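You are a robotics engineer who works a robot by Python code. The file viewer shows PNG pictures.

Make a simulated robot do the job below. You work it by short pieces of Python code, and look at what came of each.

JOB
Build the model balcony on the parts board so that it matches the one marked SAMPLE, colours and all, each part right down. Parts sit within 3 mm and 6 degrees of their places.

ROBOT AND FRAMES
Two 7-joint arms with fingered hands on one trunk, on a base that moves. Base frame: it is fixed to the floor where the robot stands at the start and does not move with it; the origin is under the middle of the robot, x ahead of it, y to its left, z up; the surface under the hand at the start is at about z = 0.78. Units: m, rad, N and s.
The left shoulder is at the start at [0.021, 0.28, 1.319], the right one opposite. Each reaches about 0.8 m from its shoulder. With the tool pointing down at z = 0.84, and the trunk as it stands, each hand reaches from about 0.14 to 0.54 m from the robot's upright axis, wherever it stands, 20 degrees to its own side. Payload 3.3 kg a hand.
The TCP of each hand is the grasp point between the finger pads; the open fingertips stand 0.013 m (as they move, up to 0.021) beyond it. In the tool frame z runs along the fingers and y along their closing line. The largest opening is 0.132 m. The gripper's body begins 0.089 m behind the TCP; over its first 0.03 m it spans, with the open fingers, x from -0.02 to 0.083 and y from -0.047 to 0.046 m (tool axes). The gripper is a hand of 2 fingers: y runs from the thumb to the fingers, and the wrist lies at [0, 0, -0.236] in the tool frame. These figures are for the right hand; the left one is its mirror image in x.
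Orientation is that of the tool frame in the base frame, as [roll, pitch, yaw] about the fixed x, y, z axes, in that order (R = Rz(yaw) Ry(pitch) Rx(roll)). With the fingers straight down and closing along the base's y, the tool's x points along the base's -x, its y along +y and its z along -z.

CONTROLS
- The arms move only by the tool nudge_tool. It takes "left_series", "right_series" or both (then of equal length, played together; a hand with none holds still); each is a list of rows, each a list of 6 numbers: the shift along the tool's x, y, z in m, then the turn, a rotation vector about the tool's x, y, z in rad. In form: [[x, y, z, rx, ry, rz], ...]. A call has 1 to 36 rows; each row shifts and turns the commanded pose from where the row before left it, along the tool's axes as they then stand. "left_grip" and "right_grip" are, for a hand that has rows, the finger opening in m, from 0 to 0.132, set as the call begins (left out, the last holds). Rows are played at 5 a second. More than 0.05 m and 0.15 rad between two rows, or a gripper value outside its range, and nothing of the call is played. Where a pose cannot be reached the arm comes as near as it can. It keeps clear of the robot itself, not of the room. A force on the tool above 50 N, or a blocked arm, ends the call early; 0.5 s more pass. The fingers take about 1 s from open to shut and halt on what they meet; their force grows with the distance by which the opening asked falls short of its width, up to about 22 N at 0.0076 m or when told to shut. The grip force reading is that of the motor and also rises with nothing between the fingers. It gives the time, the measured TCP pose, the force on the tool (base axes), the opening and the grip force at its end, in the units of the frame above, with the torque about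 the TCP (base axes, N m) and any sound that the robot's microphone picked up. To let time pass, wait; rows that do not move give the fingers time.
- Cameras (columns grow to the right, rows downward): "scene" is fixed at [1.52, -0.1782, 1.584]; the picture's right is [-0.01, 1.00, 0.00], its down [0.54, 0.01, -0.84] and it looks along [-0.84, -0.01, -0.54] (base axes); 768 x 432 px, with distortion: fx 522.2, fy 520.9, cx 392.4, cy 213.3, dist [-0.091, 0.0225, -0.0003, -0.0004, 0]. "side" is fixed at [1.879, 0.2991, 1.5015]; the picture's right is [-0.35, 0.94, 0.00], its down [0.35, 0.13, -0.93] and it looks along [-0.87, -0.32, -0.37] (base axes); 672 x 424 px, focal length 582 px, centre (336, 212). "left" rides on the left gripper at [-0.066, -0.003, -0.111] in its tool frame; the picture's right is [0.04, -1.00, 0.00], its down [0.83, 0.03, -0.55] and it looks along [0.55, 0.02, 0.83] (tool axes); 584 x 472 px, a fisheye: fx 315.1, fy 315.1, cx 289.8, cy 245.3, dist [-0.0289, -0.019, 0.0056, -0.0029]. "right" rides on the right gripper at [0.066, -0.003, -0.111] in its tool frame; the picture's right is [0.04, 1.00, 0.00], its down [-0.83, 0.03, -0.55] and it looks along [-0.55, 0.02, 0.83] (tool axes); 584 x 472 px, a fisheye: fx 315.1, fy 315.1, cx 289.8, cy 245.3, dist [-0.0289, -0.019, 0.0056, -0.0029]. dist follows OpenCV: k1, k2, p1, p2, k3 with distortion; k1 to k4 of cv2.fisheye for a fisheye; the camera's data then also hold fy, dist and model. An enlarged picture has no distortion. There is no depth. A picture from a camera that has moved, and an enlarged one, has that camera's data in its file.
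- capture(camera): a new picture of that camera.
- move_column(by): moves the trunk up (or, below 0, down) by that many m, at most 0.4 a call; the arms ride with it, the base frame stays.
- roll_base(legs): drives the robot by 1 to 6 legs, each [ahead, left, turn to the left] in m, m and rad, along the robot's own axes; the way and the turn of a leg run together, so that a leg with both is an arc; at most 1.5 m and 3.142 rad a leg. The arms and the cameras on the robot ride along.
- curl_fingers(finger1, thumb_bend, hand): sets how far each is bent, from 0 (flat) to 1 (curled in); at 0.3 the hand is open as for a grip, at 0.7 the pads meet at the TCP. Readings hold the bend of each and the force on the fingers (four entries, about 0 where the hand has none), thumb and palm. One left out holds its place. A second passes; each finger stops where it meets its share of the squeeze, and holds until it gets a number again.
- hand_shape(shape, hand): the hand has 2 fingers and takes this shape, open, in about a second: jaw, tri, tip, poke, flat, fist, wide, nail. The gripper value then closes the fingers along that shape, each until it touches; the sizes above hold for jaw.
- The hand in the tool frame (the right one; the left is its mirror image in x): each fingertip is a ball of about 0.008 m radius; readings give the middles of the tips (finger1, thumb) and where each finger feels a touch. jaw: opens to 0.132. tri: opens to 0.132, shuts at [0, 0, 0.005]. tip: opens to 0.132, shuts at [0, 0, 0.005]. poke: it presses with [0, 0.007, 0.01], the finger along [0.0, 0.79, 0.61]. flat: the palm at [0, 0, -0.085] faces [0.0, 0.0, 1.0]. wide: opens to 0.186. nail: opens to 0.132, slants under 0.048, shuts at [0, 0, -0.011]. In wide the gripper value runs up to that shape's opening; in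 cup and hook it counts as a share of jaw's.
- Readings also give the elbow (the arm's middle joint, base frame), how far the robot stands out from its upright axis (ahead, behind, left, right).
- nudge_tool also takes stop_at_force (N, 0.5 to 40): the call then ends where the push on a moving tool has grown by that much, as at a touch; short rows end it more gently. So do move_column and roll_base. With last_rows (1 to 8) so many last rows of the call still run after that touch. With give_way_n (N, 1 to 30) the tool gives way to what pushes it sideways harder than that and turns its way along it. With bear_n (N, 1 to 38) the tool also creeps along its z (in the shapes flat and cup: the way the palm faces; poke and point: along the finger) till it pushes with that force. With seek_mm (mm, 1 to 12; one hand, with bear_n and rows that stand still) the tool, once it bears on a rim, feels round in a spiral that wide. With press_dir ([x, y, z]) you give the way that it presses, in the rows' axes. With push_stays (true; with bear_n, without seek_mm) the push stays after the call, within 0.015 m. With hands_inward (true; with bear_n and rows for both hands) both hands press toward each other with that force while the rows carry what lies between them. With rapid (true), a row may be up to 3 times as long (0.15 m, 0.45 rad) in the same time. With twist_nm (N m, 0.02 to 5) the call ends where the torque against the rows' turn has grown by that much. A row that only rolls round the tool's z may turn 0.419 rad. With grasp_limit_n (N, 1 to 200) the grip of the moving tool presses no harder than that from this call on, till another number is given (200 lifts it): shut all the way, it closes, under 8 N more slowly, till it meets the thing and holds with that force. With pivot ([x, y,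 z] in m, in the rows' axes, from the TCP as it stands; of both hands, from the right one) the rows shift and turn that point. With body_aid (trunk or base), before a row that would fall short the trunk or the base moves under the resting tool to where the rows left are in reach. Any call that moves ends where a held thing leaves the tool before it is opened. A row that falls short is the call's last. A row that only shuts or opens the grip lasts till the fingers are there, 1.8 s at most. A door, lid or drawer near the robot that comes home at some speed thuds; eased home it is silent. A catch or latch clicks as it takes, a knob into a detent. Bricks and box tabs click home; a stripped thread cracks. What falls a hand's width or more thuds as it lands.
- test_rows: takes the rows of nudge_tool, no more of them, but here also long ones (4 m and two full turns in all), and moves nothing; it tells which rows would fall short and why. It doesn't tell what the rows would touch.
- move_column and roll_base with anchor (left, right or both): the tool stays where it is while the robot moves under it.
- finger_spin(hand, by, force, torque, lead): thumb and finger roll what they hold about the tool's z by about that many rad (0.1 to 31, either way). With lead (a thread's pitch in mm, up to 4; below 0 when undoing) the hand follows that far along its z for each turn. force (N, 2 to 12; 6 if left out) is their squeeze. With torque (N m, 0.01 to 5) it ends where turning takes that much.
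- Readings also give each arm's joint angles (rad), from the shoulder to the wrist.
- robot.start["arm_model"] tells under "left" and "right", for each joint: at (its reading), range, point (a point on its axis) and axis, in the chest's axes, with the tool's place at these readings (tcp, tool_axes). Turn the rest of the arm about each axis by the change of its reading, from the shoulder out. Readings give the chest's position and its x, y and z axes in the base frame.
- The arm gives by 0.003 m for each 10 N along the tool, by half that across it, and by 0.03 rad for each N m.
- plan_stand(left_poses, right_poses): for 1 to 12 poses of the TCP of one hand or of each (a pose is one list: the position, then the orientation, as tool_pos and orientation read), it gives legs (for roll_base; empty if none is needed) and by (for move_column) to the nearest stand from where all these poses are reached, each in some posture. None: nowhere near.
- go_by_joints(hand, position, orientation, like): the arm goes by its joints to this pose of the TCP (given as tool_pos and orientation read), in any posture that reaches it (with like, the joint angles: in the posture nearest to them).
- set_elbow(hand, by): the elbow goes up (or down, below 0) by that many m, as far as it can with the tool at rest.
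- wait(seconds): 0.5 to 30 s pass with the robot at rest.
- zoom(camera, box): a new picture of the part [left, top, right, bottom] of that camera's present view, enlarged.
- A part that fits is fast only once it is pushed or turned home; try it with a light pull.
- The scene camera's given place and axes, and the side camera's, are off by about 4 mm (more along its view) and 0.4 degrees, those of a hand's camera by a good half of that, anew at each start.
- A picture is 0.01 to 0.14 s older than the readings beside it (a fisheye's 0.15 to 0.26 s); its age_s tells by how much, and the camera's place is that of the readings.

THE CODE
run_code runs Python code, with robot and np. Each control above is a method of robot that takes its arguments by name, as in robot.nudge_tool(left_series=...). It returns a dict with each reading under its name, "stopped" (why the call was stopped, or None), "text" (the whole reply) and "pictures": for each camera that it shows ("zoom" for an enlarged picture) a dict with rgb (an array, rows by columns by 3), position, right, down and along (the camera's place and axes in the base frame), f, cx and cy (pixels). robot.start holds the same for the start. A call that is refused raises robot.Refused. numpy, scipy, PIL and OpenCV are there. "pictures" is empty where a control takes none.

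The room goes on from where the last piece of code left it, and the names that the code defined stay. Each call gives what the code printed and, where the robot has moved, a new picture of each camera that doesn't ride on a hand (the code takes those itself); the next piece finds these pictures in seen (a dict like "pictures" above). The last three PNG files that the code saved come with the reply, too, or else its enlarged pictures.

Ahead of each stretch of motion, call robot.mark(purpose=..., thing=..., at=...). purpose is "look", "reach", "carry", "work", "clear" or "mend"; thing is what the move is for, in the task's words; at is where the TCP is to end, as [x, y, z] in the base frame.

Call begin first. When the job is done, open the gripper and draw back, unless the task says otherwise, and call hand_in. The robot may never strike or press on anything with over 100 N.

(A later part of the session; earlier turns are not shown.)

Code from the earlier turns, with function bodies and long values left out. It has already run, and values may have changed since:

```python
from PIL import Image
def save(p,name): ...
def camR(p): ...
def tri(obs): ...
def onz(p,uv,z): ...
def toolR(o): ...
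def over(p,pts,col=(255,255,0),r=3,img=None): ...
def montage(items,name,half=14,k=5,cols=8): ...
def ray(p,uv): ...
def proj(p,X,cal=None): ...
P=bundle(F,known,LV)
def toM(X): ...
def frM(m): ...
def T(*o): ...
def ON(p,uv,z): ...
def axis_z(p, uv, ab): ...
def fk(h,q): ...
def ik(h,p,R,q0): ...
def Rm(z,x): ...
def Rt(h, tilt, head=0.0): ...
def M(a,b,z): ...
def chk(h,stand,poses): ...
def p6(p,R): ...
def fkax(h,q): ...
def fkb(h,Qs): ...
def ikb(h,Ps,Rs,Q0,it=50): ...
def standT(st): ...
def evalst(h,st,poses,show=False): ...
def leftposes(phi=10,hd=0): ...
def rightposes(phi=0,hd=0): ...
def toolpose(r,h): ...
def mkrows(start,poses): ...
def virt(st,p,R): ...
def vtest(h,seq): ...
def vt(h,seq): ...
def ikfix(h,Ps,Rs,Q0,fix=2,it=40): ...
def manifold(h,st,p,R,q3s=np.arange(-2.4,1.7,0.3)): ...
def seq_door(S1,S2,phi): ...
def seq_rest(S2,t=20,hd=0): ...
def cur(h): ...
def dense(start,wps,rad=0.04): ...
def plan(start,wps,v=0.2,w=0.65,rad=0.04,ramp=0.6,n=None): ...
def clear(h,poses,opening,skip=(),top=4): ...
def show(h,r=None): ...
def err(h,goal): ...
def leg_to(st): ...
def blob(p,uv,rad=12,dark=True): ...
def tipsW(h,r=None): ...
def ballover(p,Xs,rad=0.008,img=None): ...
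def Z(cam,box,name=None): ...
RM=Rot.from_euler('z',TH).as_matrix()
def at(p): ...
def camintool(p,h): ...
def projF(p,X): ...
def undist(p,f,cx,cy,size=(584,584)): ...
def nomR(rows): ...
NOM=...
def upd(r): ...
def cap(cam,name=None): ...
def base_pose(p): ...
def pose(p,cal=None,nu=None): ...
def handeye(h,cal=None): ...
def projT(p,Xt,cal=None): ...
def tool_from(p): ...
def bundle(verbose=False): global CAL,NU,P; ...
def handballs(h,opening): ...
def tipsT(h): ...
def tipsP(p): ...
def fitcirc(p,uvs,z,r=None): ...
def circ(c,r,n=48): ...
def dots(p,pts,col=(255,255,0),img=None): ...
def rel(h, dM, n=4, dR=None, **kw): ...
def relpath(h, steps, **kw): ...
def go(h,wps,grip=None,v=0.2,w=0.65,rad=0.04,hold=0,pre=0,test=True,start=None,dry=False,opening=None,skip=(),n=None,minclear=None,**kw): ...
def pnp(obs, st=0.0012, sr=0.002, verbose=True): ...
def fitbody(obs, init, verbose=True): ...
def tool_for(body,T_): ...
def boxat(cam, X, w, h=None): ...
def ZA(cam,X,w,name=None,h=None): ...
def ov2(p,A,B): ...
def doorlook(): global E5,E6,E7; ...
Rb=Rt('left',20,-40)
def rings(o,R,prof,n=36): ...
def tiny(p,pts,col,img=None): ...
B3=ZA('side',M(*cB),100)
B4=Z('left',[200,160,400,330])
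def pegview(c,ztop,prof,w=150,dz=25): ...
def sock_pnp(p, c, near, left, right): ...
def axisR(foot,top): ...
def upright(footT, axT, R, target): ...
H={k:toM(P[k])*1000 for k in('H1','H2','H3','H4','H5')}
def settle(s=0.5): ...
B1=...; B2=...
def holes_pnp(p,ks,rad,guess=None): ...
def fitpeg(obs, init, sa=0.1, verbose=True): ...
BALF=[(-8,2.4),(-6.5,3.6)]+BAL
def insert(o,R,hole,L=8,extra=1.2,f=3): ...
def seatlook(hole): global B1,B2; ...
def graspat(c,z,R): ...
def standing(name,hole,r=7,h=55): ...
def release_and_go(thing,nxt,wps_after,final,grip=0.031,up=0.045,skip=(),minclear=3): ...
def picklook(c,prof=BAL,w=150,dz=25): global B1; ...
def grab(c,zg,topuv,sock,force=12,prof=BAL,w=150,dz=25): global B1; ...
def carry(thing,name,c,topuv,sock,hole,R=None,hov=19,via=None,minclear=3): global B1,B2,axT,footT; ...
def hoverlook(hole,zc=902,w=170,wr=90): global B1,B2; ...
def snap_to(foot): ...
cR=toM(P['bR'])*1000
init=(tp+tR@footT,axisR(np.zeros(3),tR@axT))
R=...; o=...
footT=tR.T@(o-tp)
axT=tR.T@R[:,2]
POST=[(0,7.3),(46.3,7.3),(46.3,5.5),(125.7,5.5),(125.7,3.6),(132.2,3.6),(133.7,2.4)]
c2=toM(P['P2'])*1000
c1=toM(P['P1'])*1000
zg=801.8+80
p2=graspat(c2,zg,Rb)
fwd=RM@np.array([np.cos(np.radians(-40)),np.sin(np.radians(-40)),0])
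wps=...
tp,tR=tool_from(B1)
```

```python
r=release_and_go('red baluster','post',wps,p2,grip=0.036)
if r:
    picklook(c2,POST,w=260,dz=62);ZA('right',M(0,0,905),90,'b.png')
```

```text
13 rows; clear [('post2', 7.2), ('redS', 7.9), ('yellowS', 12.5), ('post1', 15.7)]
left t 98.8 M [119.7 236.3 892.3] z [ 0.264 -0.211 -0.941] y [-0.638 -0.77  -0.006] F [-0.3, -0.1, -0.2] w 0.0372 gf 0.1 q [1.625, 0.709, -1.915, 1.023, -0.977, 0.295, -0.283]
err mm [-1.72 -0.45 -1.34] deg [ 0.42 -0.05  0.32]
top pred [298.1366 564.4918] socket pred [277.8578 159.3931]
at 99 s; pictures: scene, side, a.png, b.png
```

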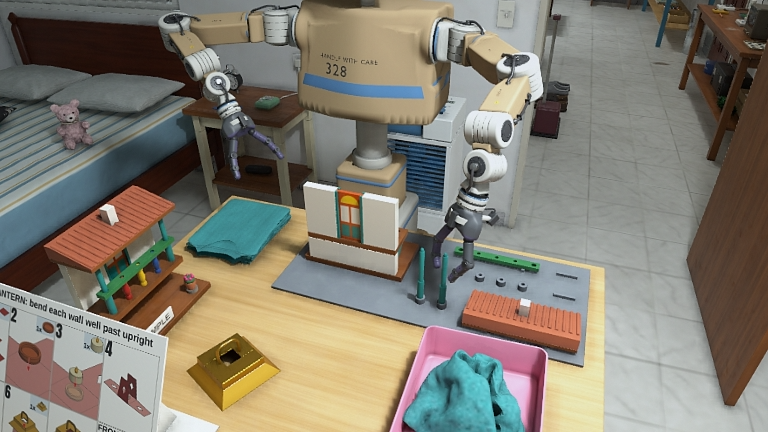

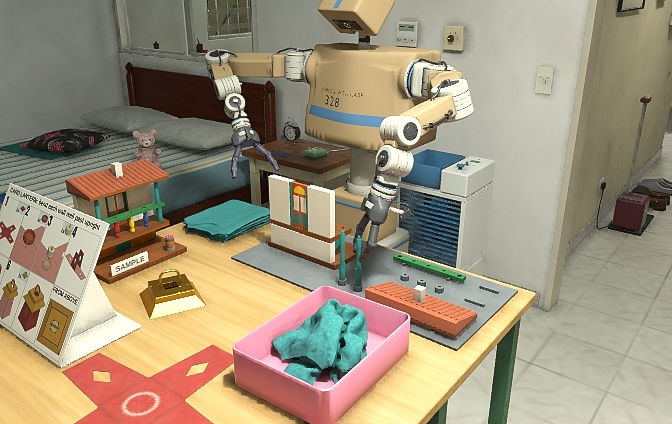

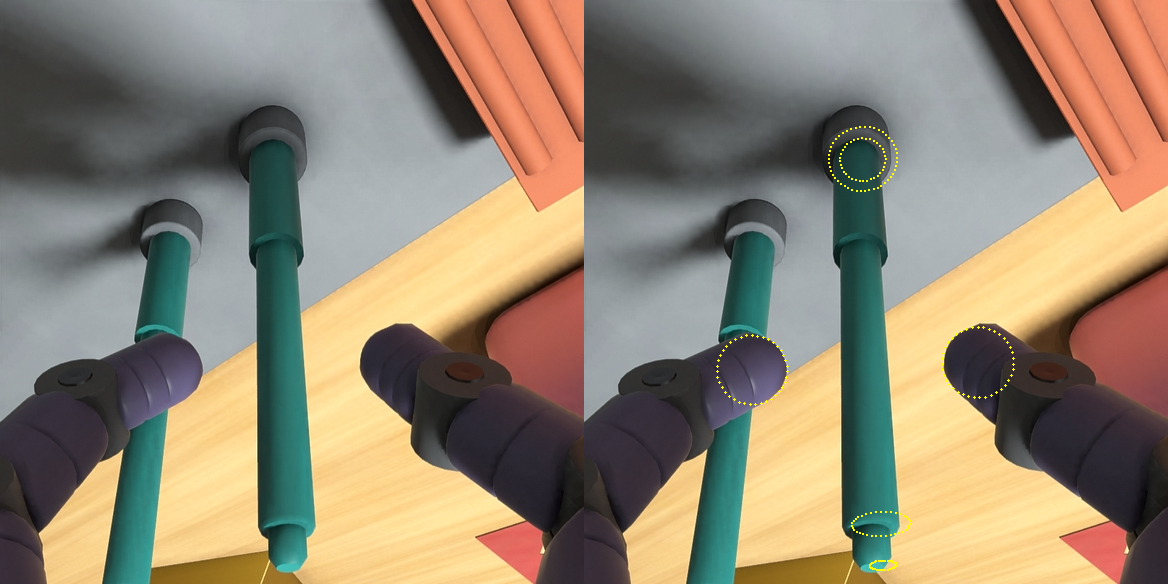

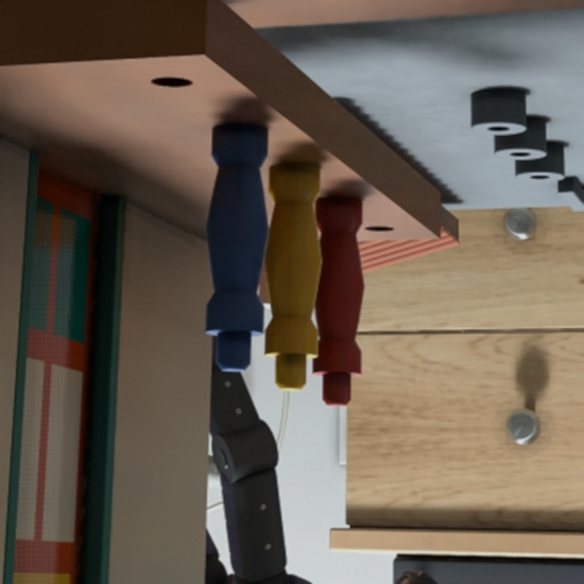

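```python
GP=np.array([0.0002,-0.0003,0.0042])
grab(c2,zg,(287.5,567.5),(127,239,307),force=14,prof=POST,w=270,dz=55)
```

```text
pnp ('left', 99.3) [ 1.08  1.41 -0.43] [-0.15  0.27  0.44] res [0.6, 0.8]
shift [ 0.0369 -0.5079 -6.9092]
left t 100.3 M [120.8 237.4 885.2] z [ 0.265 -0.21  -0.941] y [-0.638 -0.77  -0.008] F [0.7, 0.6, 0.2] w 0.0372 gf 0.0 q [1.607, 0.705, -1.915, 1.014, -0.962, 0.291, -0.284]
moved [ 0.9  1.3 -7.2]
left t 102.3 M [120.7 237.4 885.6] z [ 0.265 -0.21  -0.941] y [-0.638 -0.77  -0.008] F [0.4, -0.2, -0.4] w 0.0088 gf 13.8 q [1.607, 0.707, -1.915, 1.016, -0.963, 0.29, -0.284]
[12.1, 0.1, 0.0, 0.0, 12.0, 0.0] [[0.0, 0.0102, 0.0038], [-0.0001, -0.0121, 0.0046]]
top pred [298.0061 542.0346] socket pred [279.9884 113.4917]
at 102 s; pictures: scene, side, a.png
```

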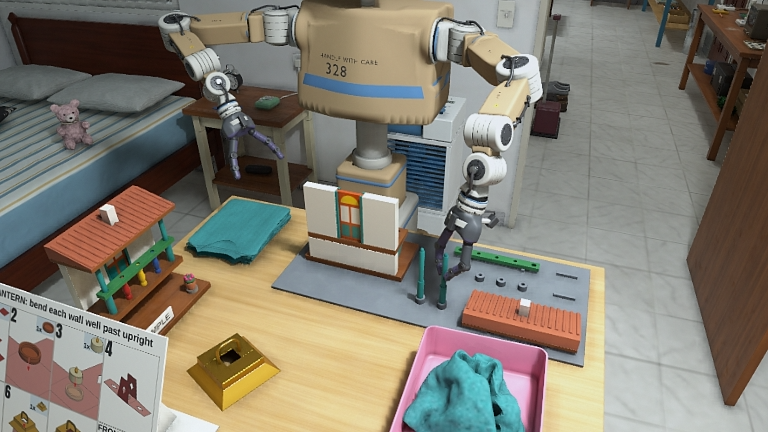

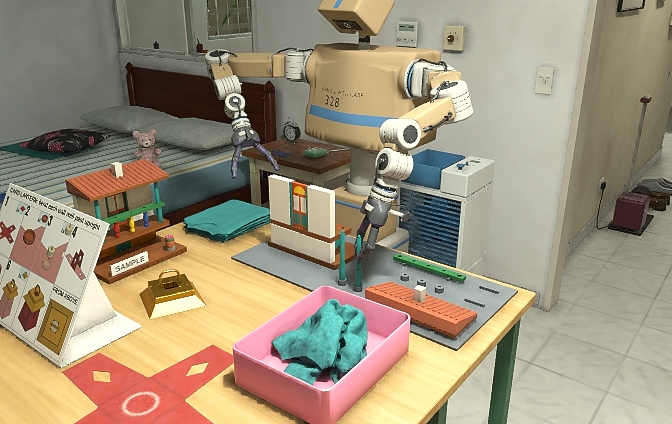

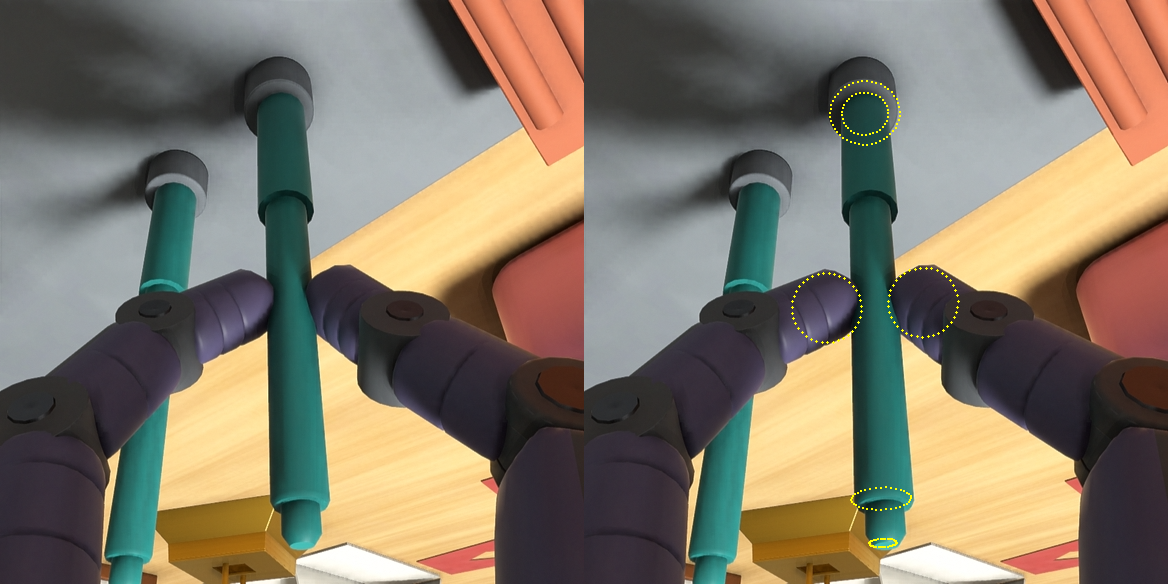

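```python
HELD={'left':None,'right':None}
_hb=handballs
def handballs(h,opening):
    B=_hb(h,opening);return B if HELD[h] is None else np.vstack([B,HELD[h]])
def hoverlook(hole,zc=895,w=110,wr=150):
    global B1,B2,B3,B4
    B1=ZA('left',M(hole[0],hole[1],zc),w);B2=ZA('right',M(hole[0],hole[1],955),wr)
    B3=ZA('scene',M(hole[0],hole[1],1015),100);B4=ZA('side',M(hole[0],hole[1],1015),100)
    Image.fromarray(np.hstack([B1['rgb'],B2['rgb']])).save('a.png')
    tp,tR=tool_from(B1);o=tp+tR@footT;ax=tR@axT
    Image.fromarray(np.hstack([B3['rgb'][:424],B4['rgb']])).save('b.png')
    for p in(B1,B2,B3,B4): print(p['cam'],{k:np.round(proj(p,P[k]),1).tolist() for k in H} if p['cam'] in NOM else '','tip,foot,step,top',np.round(proj(p,np.array([o-ax*0.008,o,o+ax*0.0463,o+ax*0.1337])),1).tolist())
def holdpost():
    tp,tR=tool_from(B1);up=tR.T@[0,0,1.];g=GP
    HELD['left']=np.array([list(g+up*h/1000)+[0.0075] for h in range(-82,55,8)])
holdpost()
def via1(tp,tR,g): return [(M(60,240,975),tR,0.05),(M(-12,130,1042),g[1],0.05),(M(-12,-75,1042),g[1],0.025),(g[0]+np.array([0,0,0.025]),g[1],0.012)]
r=carry('post','post2',c2,None,(80,245,314),H['H1'],hov=18,via=via1,minclear=2)
```

```text
pnp ('left', 102.3) [0.1  0.07 0.02] [ 0.03 -0.05  0.03] res [0.1]
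[-26.3695   0.3554  79.6049] lean 1.7075472925031877e-06
18 rows; clear [('deck', 9.0), ('board', 9.4), ('blueS', 16.3), ('redS', 16.3)]
left t 106.3 M [ -2.  -87.4 980.3] z [ 0.26  -0.212 -0.942] y [-0.642 -0.767 -0.004] F [-0.1, 0.5, -0.2] w 0.0088 gf 13.9 q [1.913, 0.201, -1.817, 1.787, -1.114, 0.007, 0.909]
err mm [-0.05  0.96  0.87] deg [-0.02  0.26  0.05]
left {'H1': [288.0, 252.6], 'H2': [558.0, 16.0], 'H3': [917.5, -298.6], 'H4': [1418.1, -738.6], 'H5': [2165.5, -1393.3]} tip,foot,step,top [[292.1, 291.3], [293.5, 324.7], [303.2, 559.1], [336.1, 1353.3]]
right {'H1': [307.1, 48.9], 'H2': [343.5, 74.3], 'H3': [373.8, 95.7], 'H4': [399.6, 113.7], 'H5': [421.5, 129.0]} tip,foot,step,top [[307.5, 78.5], [306.7, 99.5], [301.4, 226.8], [290.3, 495.4]]
scene  tip,foot,step,top [[412.9, 560.8], [411.3, 540.1], [402.2, 417.7], [383.9, 172.6]]
side  tip,foot,step,top [[343.2, 489.2], [342.6, 471.9], [339.5, 370.7], [333.5, 173.7]]
at 107 s; pictures: scene, side, a.png, b.png
```

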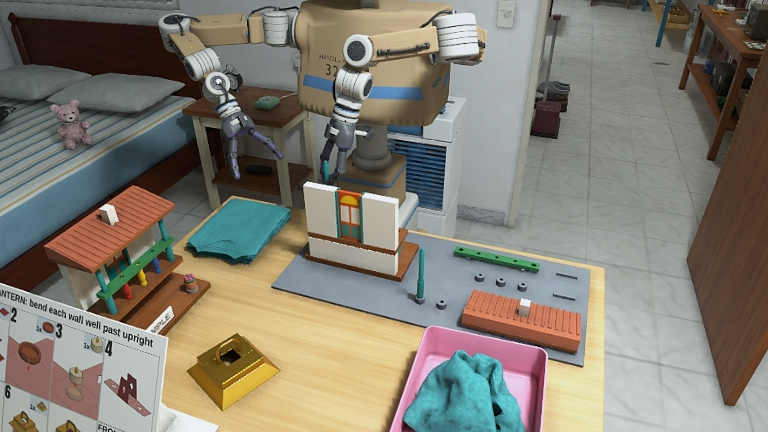

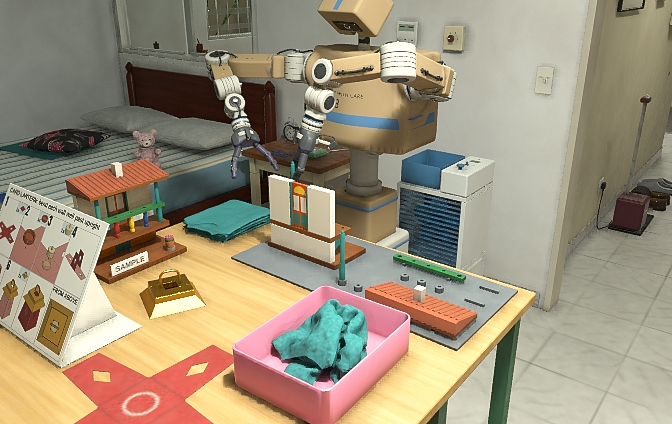

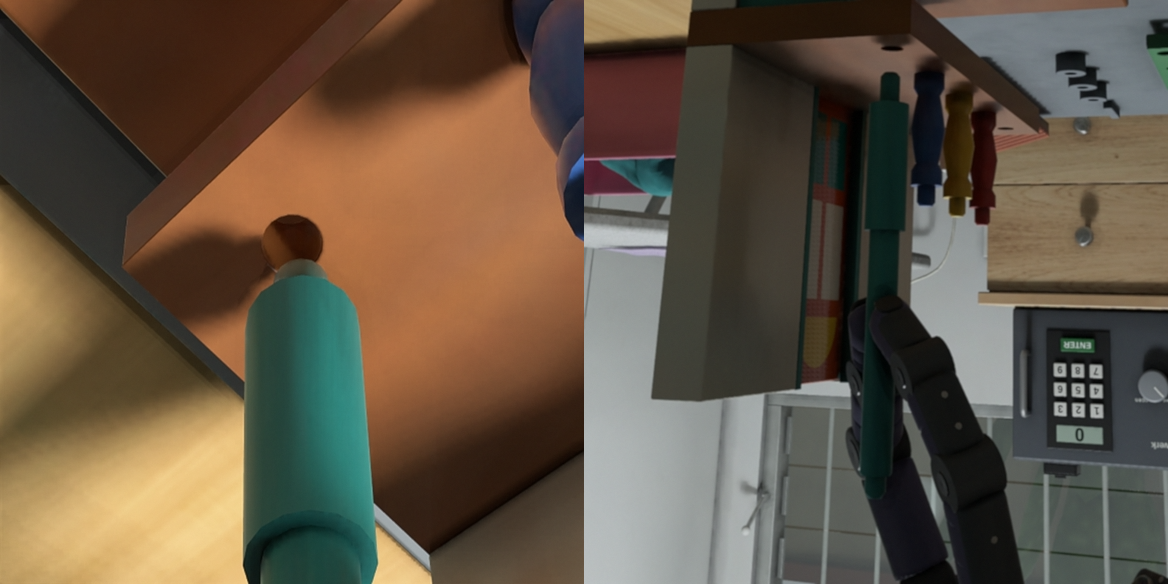

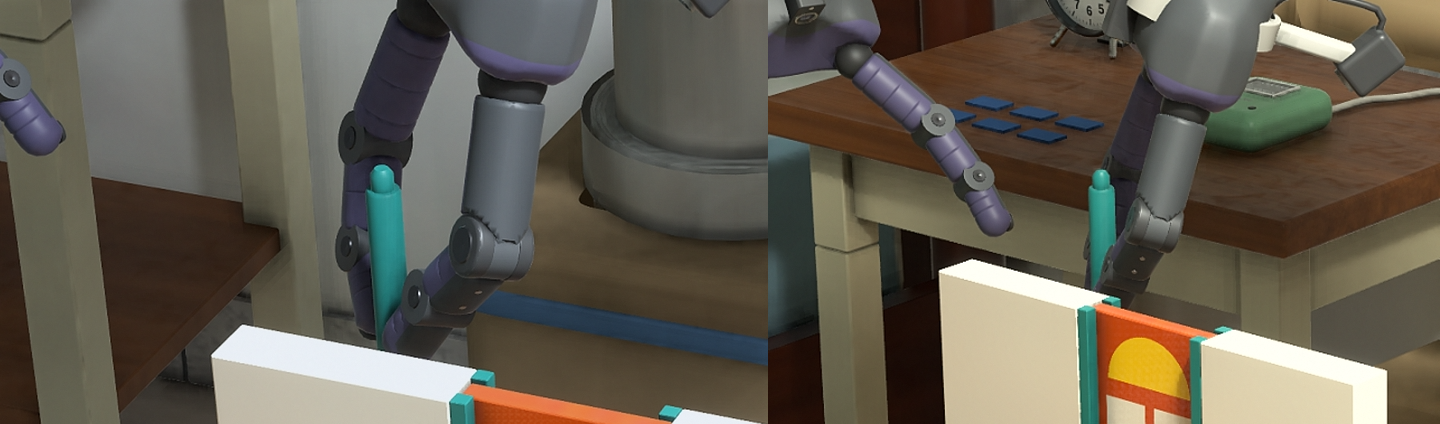

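```python
pnp([(B1,P['H1'],(292.5,243),1)])
pnp([(B2,P[k],uv,1) for k,uv in(('H1',(307.7,47.5)),('H5',(421.5,128.3)))])
tp,tR=tool_from(B1);init=(tp+tR@footT,axisR(np.zeros(3),tR@axT))
for L in (11,12):
    o,R=fitpeg([(B2,0,0,(305,102),1),(B2,46.3,0,(301,229),1),(B2,133.7,0,(290,498),1.5),(B2,-L,0,(306,72.5),1),(B1,46.3,7.3,(310.5,511),2),(B1,0,7.3,(302.5,276),2),(B1,-L,2.4,(300,259),2),(B3,133.7,0,(382,169),1.5),(B4,133.7,0,(333,172),1.5)],init)
POSTF=[(-12,2.4),(-10.5,3.6)]+POST
Image.fromarray(np.hstack([tiny(p,rings(o,R,[POSTF[i] for i in(0,2,3,-1)])+circ(H['H1'],4.4),(255,255,0)) for p in(B1,B2)])).save('b.png')
print(toM(o-R[:,2]*0.012)*1000,H['H1'])
```

```text
pnp ('left', 106.8) [ 0.34 -1.08  0.48] [-0.6  -0.26 -0.16] res [0.1]
pnp ('right', 106.8) [ 0.18 -0.01  0.36] [ 0.12 -0.18  0.14] res [0.3, 0.3]
foot [  0.32 -88.82 898.21] lean a,b deg [-0.05 -0.08] res [[-0.2, -0.1], [-1.2, 0.3], [-0.7, 0.6], [-0.1, 0.5], [0.2, -3.3], [-0.8, -3.3], [-0.1, 3.8], [-0.3, -0.2], [-0.9, -1.4]]
foot [  0.38 -88.86 898.41] lean a,b deg [-0.09 -0.01] res [[-0.4, 0.4], [-1.2, 0.8], [-0.5, 1.2], [-0.2, -1.6], [0.6, -2.1], [-0.7, -2.0], [-0.2, 1.2], [0.1, -0.8], [-0.6, -1.8]]
[  0.3934 -88.8549 886.409 ] [ -0.148  -89.4932 877.6145]
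at 107 s; pictures: b.png
```

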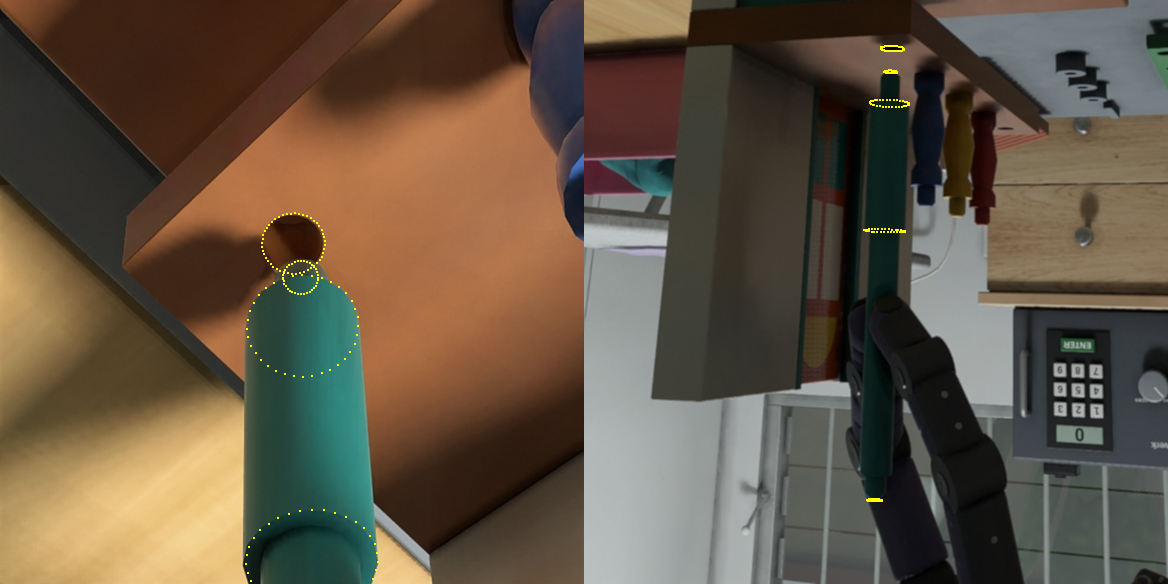

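```python
footT=tR.T@(o-tp);axT=tR.T@R[:,2]
r=insert(o,R,H['H1'],L=12,extra=1.5)
def seatlook(hole):
    global B1,B2
    B1=ZA('left',M(hole[0],hole[1],890),110);B2=ZA('right',M(hole[0],hole[1],940),150)
    Image.fromarray(np.hstack([B1['rgb'],B2['rgb']])).save('a.png')
    tp,tR=tool_from(B1);print('foot by readings',toM(tp+tR@footT)*1000)
seatlook(H['H1'])
```

```text
shift [-0.5359 -0.6378] gap 8.79448133530775 total 22.29446724360571
left t 109.3 M [ -1.4 -88.3 959.6] z [ 0.261 -0.213 -0.941] y [-0.642 -0.767 -0.004] F [0.2, 1.0, 3.2] w 0.0083 gf 13.7 q [1.864, 0.194, -1.841, 1.78, -1.089, -0.044, 0.897]
moved [  0.6  -1.2 -20.7]
foot by readings [  0.3652 -89.643  877.0599]
at 109 s; pictures: scene, side, a.png
```

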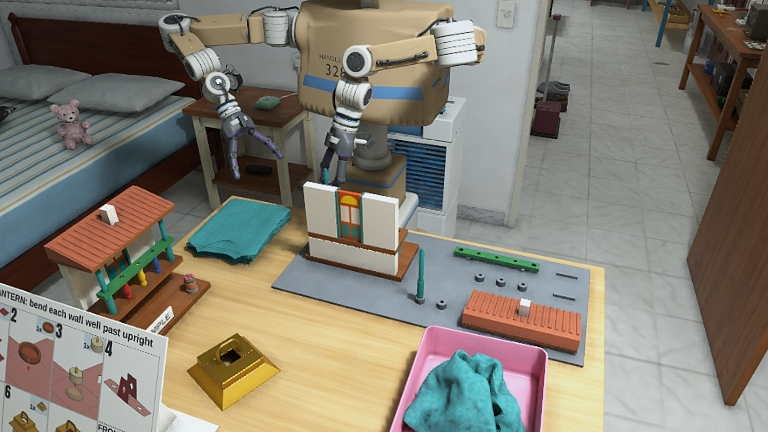

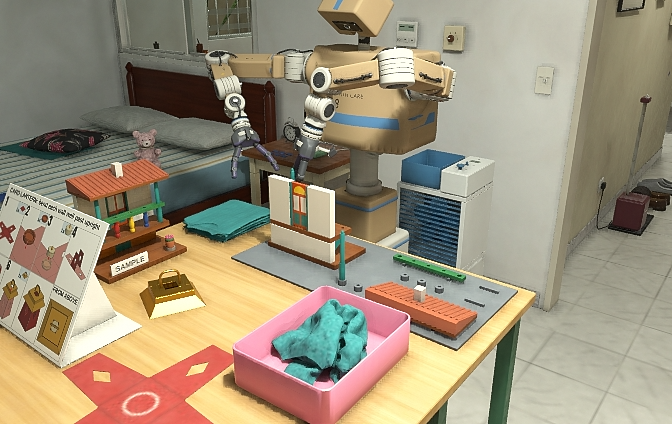

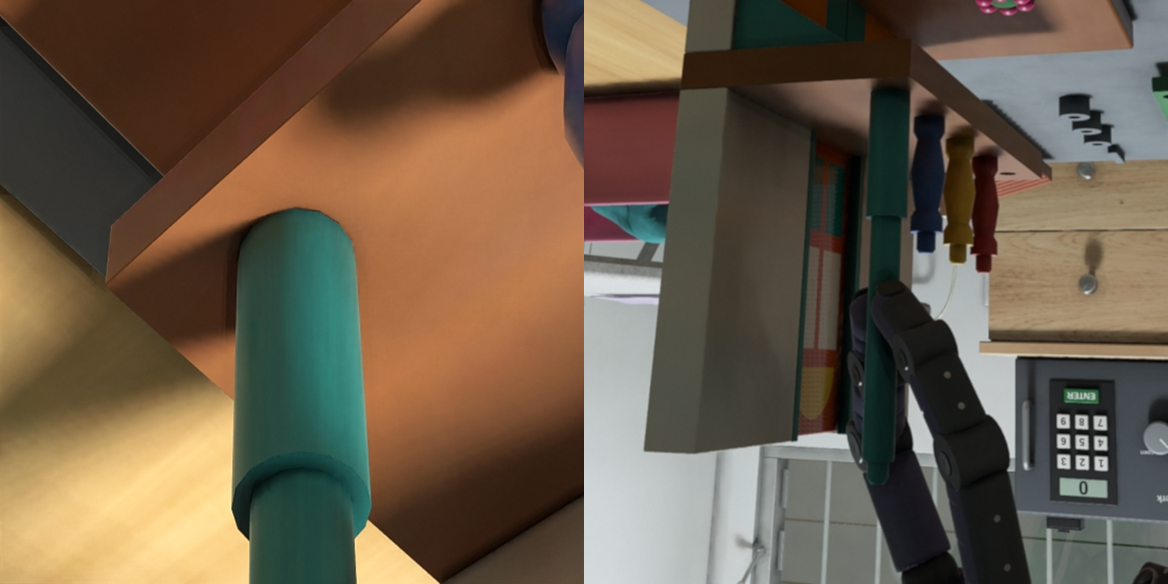

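```python
HELD['left']=None;snap_to(P['H1']);standing('postS1',H['H1'],6,134)
p1=graspat(c1,zg,Rb);tp,tR=tool_from(B1)
wps=[(tp-fwd*0.045+np.array([0,0,0.025]),tR,0.02),(M(-25,130,985),Rb,0.06),(p1-fwd*0.07+np.array([0,0,0.04]),Rb,0.035),(p1-fwd*0.012+np.array([0,0,0.012]),Rb,0.008),(p1+np.array([0,0,0.008]),Rb)]
ok=go('left',wps,start=(tp,tR),grip=0.036,dry=True,minclear=5)
if ok:
    robot.mark(purpose='clear',thing='post',at=at(wps[0][0]))
    r=upd(robot.nudge_tool(left_series=[[0.0]*6],left_grip=0.036))
    robot.mark(purpose='reach',thing='second post',at=at(p1))
    r=go('left',wps,start=(tp,tR),test=False)
    picklook(c1,POST,w=260,dz=62);ZA('right',M(0,-45,940),150,'b.png')
```

```text
15 rows; clear [('post1', 6.8), ('postS1', 8.5), ('blueS', 22.2), ('wallA', 29.4)]
15 rows; clear [('post1', 7.2), ('postS1', 8.9), ('blueS', 22.1), ('wallA', 29.3)]
left t 114.0 M [120.7 187.  890.8] z [ 0.265 -0.22  -0.939] y [-0.643 -0.766 -0.002] F [0.2, 0.0, 0.5] w 0.0369 gf 0.0 q [1.669, 0.661, -1.979, 1.162, -0.913, 0.253, -0.106]
err mm [-0.53  0.66 -2.88] deg [-0.   -0.22 -0.04]
top pred [297.7397 568.5724] socket pred [283.4848 153.036 ]
at 115 s; pictures: scene, side, a.png, b.png
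```

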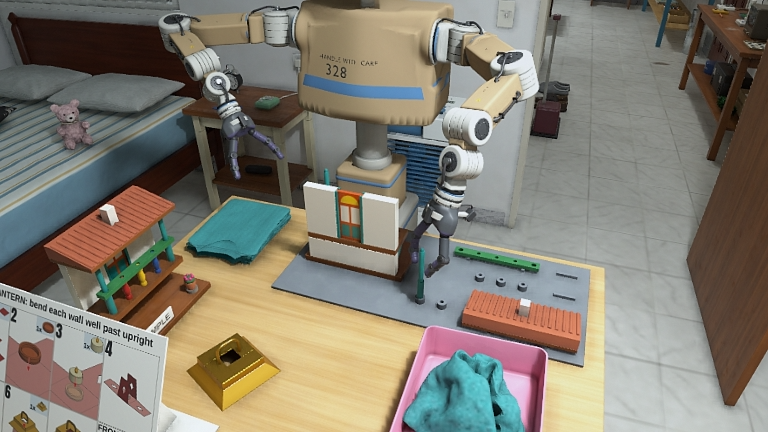

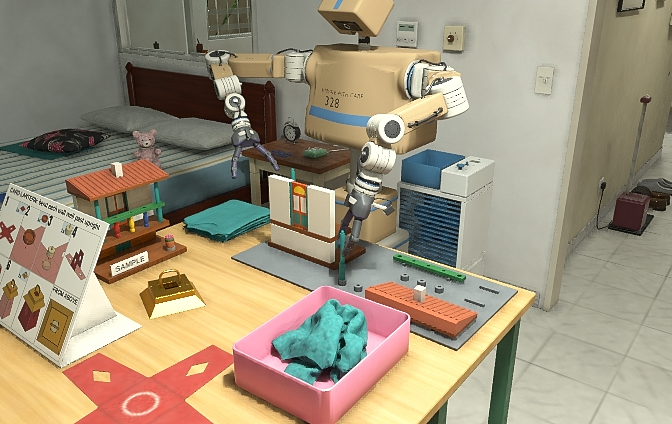

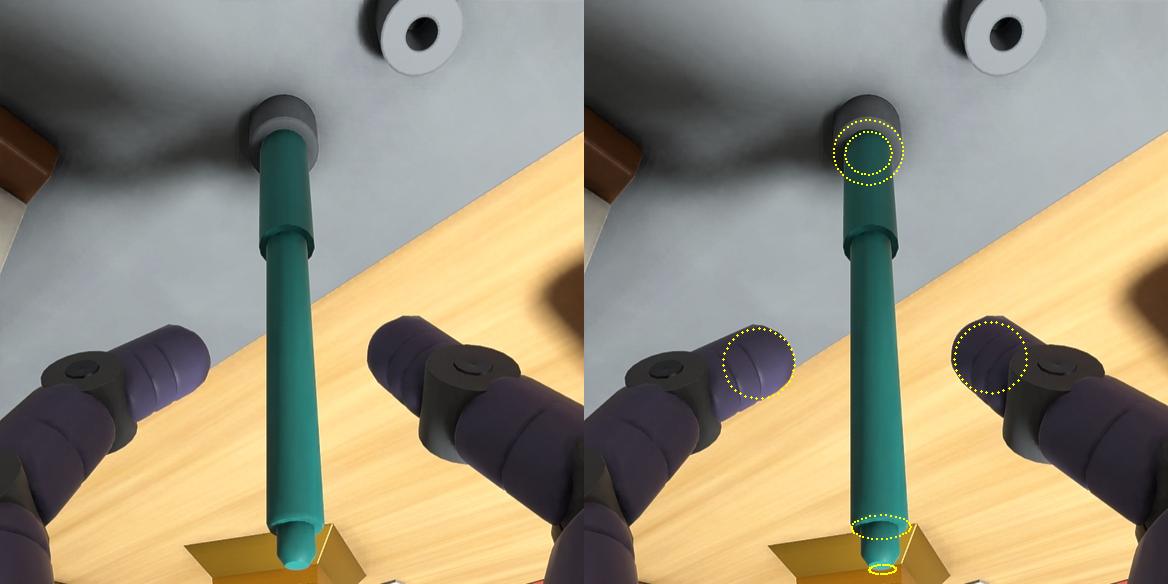

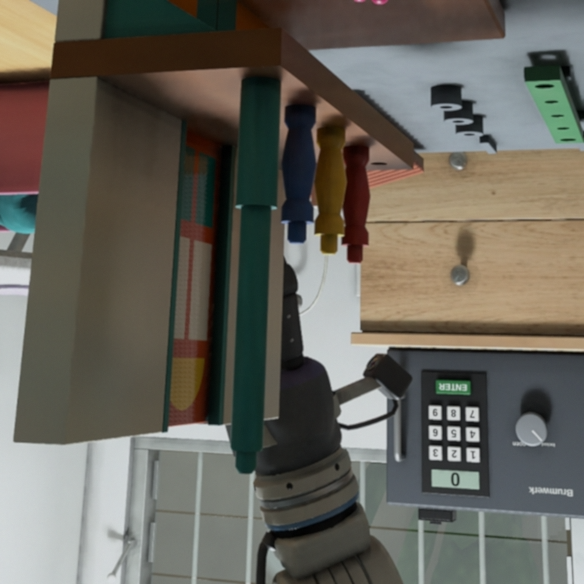

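```python
grab(c1,zg,(296,566.5),(117,249,318),force=14,prof=POST,w=270,dz=55)
```

```text
pnp ('left', 114.5) [ 0.53 -0.14  0.18] [-0.53  0.05  0.07] res [0.7, 0.4]
shift [ 0.056  -0.1848 -5.8576]
left t 115.4 M [122.  187.  885.3] z [ 0.264 -0.222 -0.939] y [-0.644 -0.765 -0.001] F [0.8, -0.1, 0.0] w 0.0369 gf 0.0 q [1.653, 0.656, -1.979, 1.148, -0.901, 0.253, -0.112]
moved [ 1.3  0.1 -5.5]
left t 117.3 M [121.9 187.1 885.3] z [ 0.264 -0.222 -0.939] y [-0.644 -0.765 -0.001] F [0.2, 0.0, -0.4] w 0.0087 gf 14.2 q [1.653, 0.656, -1.979, 1.15, -0.901, 0.253, -0.112]
[11.5, 0.1, 0.1, 0.0, 11.5, 0.1] [[-0.0003, 0.0106, 0.0062], [-0.0001, -0.012, 0.0038]]
top pred [294.8612 543.379 ] socket pred [282.2784 118.9699]
at 117 s; pictures: scene, side, a.png
```

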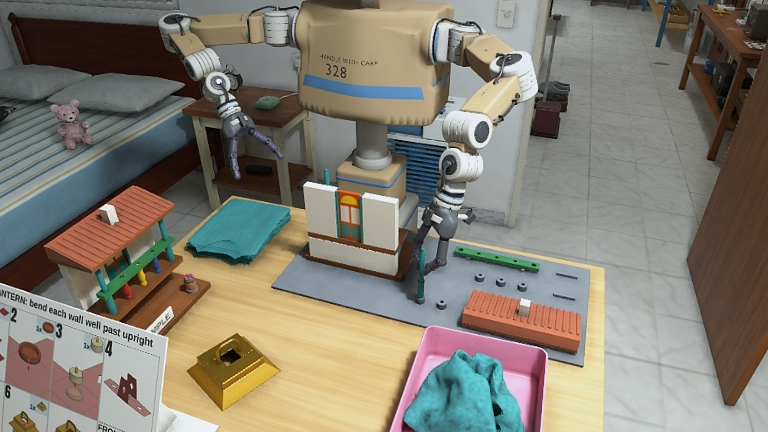

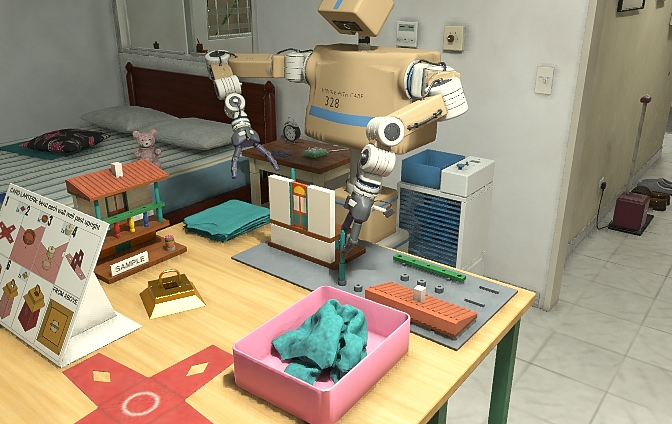

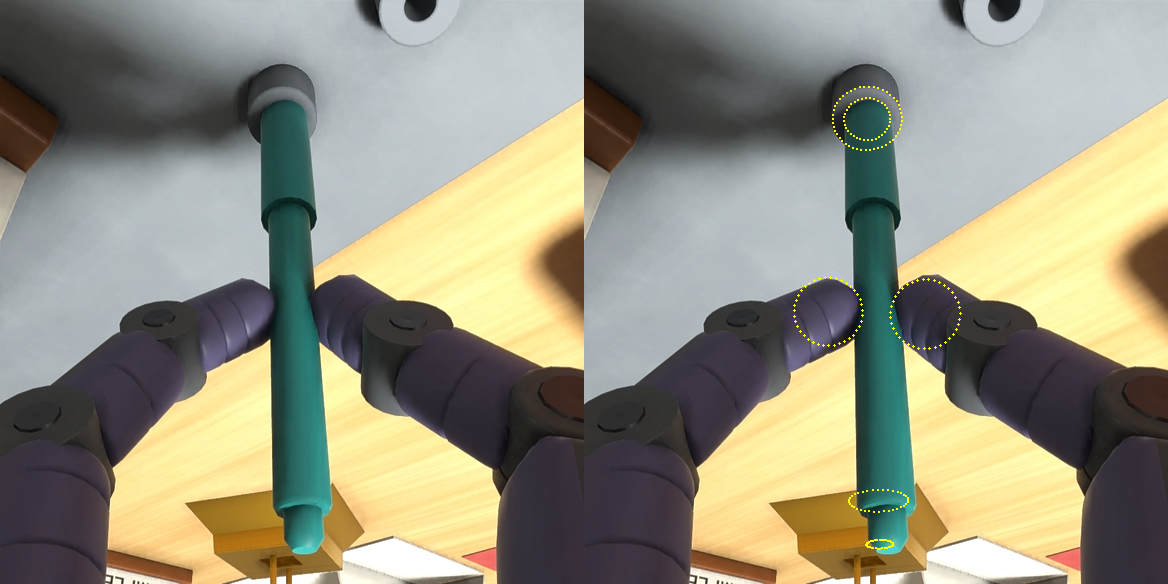

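```python
holdpost()
def via2(tp,tR,g): return [(M(75,205,965),tR,0.04),(M(-3,160,1000),g[1],0.04),(g[0]+RM@[0,0.012,0.016],g[1],0.012)]
r=carry('second post','post1',c1,None,(86.5,247.5,317),H['H5'],hov=19,via=via2,minclear=2)
B5=ZA('right',M(0,90,895),60,'c.png');B6=ZA('side',M(0,90,890),100);save(B6,'d.png')
print(proj(B5,P['H5']),proj(B6,P['H5']))
```

```text
pnp ('left', 117.3) [-0.13  0.13 -0.11] [0.08 0.08 0.  ] res [0.1]
[-27.6657   0.2403  80.1208] lean 1.9090959104164224e-06
11 rows; clear [('board', 10.1), ('deck', 11.0), ('redS', 31.1), ('wallB', 34.2)]
left t 119.9 M [ -0.8  92.8 980.5] z [ 0.262 -0.218 -0.94 ] y [-0.642 -0.767 -0.001] F [-0.8, -0.3, -0.5] w 0.0083 gf 14.2 q [1.915, 0.799, -1.841, 2.007, -1.141, 0.026, 0.522]
err mm [ 0.23  0.53 -0.85] deg [0.14 0.15 0.09]
left {'H1': [-345.0, 808.7], 'H2': [-230.0, 708.0], 'H3': [-91.7, 587.1], 'H4': [77.0, 438.5], 'H5': [289.6, 252.4]} tip,foot,step,top [[292.7, 290.9], [293.6, 324.2], [300.6, 557.7], [323.8, 1344.4]]
right {'H1': [168.0, 30.7], 'H2': [203.8, 55.8], 'H3': [233.6, 76.9], 'H4': [259.1, 94.6], 'H5': [280.6, 109.7]} tip,foot,step,top [[280.3, 128.1], [280.2, 143.0], [279.5, 232.2], [278.1, 414.3]]
scene  tip,foot,step,top [[380.0, 575.1], [380.2, 553.8], [381.3, 427.9], [383.5, 175.2]]
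side  tip,foot,step,top [[334.6, 513.0], [334.7, 494.7], [334.7, 387.7], [334.9, 179.3]]
[285.2603 220.1332] [341.0751 239.4539]
at 120 s; pictures: scene, side, b.png, c.png, d.png
```

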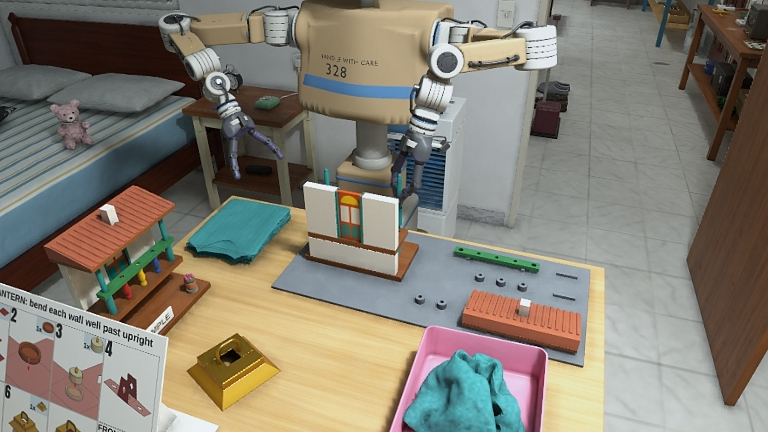

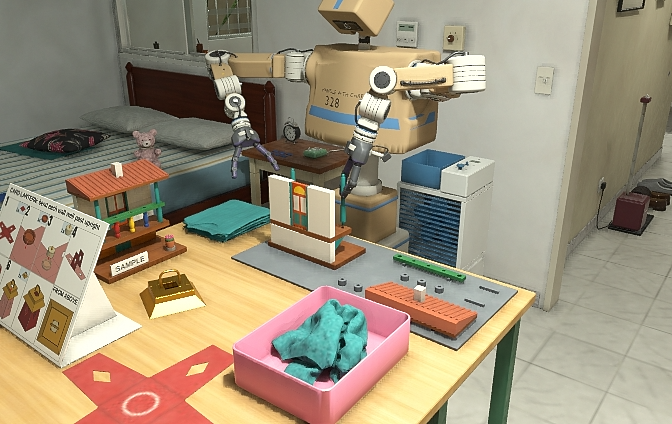

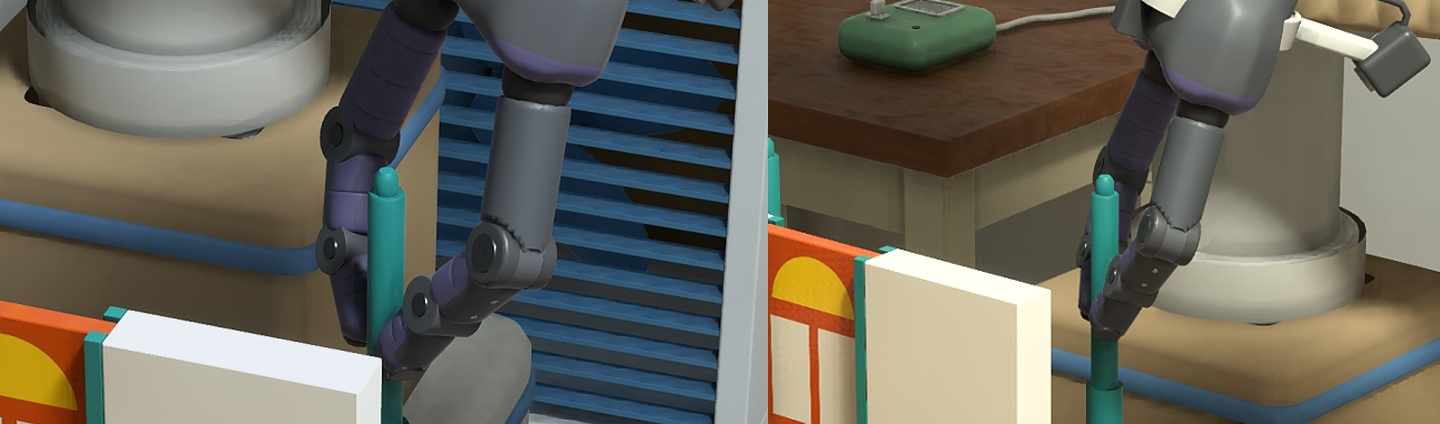

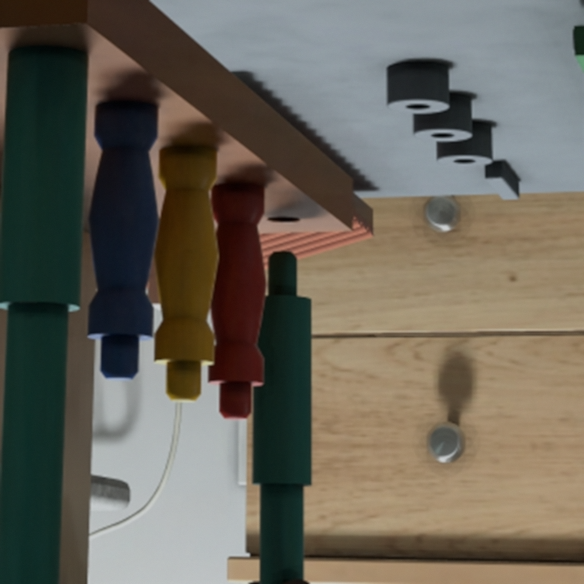

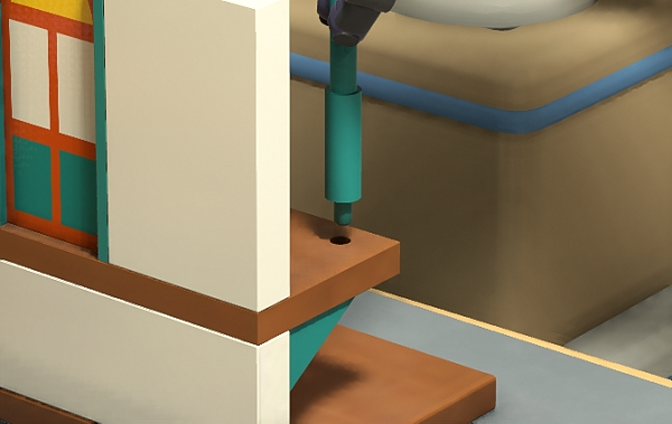

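View /workdir/runs/start0/a.png

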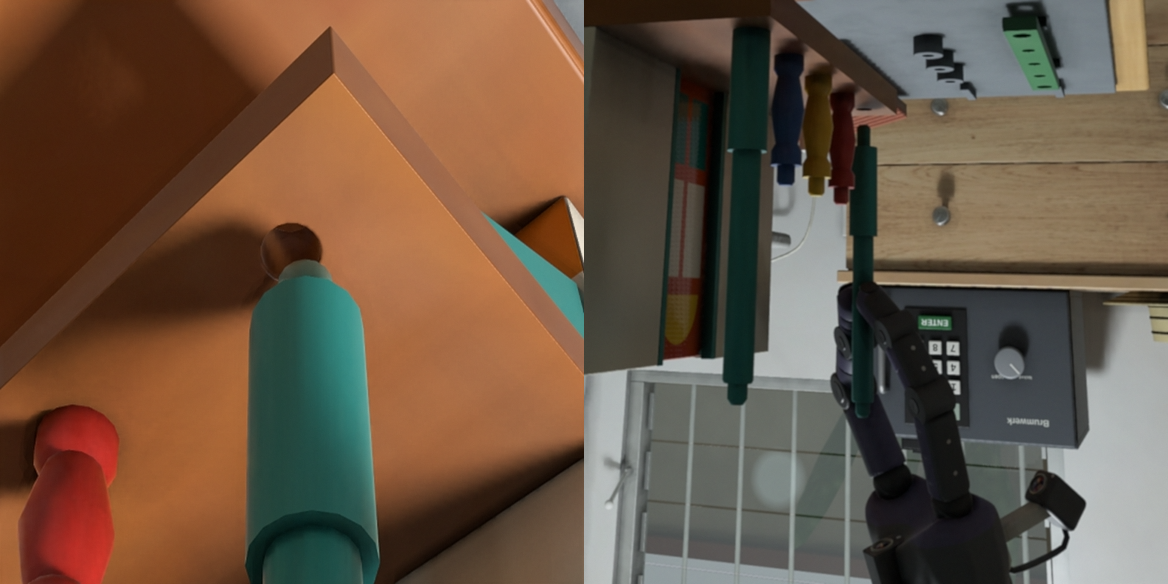

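```python
pnp([(B1,P['H5'],(291.5,252),1)]);pnp([(B5,P['H5'],(284,218.5),1)])
tp,tR=tool_from(B1);init=(tp+tR@footT,axisR(np.zeros(3),tR@axT));L=11.7
o,R=fitpeg([(B5,0,0,(283,296.5),1),(B5,46.3,0,(281.5,484.5),1.5),(B5,-L,0,(283,252),1),(B1,46.3,7.3,(312.5,511),2),(B1,0,7.3,(306,276),2),(B1,-L,2.4,(304,259.5),2),(B3,133.7,0,(386,171),1.5),(B4,133.7,0,(336.5,177),1.5),(B6,-L,0,(344,222.5),1.5)],init)
footT=tR.T@(o-tp);axT=tR.T@R[:,2]
if np.linalg.norm(toM(o)[:2]*1000-H['H5'][:2])<3.5:
    r=insert(o,R,H['H5'],L=12,extra=1.5);seatlook(H['H5']);ZA('side',M(0,90,890),100,'b.png')
```

```text
pnp ('left', 120.4) [-0.13 -0.21  0.02] [-0.11  0.06 -0.07] res [0.0]
pnp ('right', 120.4) [-0.15  0.07  0.21] [ 0.34 -0.04  0.26] res [0.0]
foot [  0.63  92.7  897.44] lean a,b deg [ 0.13 -0.3 ] res [[0.1, 0.2], [0.1, -0.8], [0.5, -1.0], [1.2, 0.7], [-0.2, -1.4], [0.2, 1.9], [0.2, -0.6], [-0.3, -1.8], [-0.3, -0.0]]
shift [-0.5268 -1.6956] gap 7.808828775429561 total 21.308630389980863
left t 122.9 M [ -1.6  89.7 958.5] z [ 0.26 -0.22 -0.94] y [-0.644 -0.765  0.001] F [0.9, -0.3, 1.9] w 0.0083 gf 13.8 q [1.861, 0.796, -1.854, 2.004, -1.108, -0.028, 0.508]
moved [ -0.9  -3.1 -22. ]
foot by readings [  1.032   91.1286 876.4438]
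at 123 s; pictures: scene, side, a.png, b.png
```

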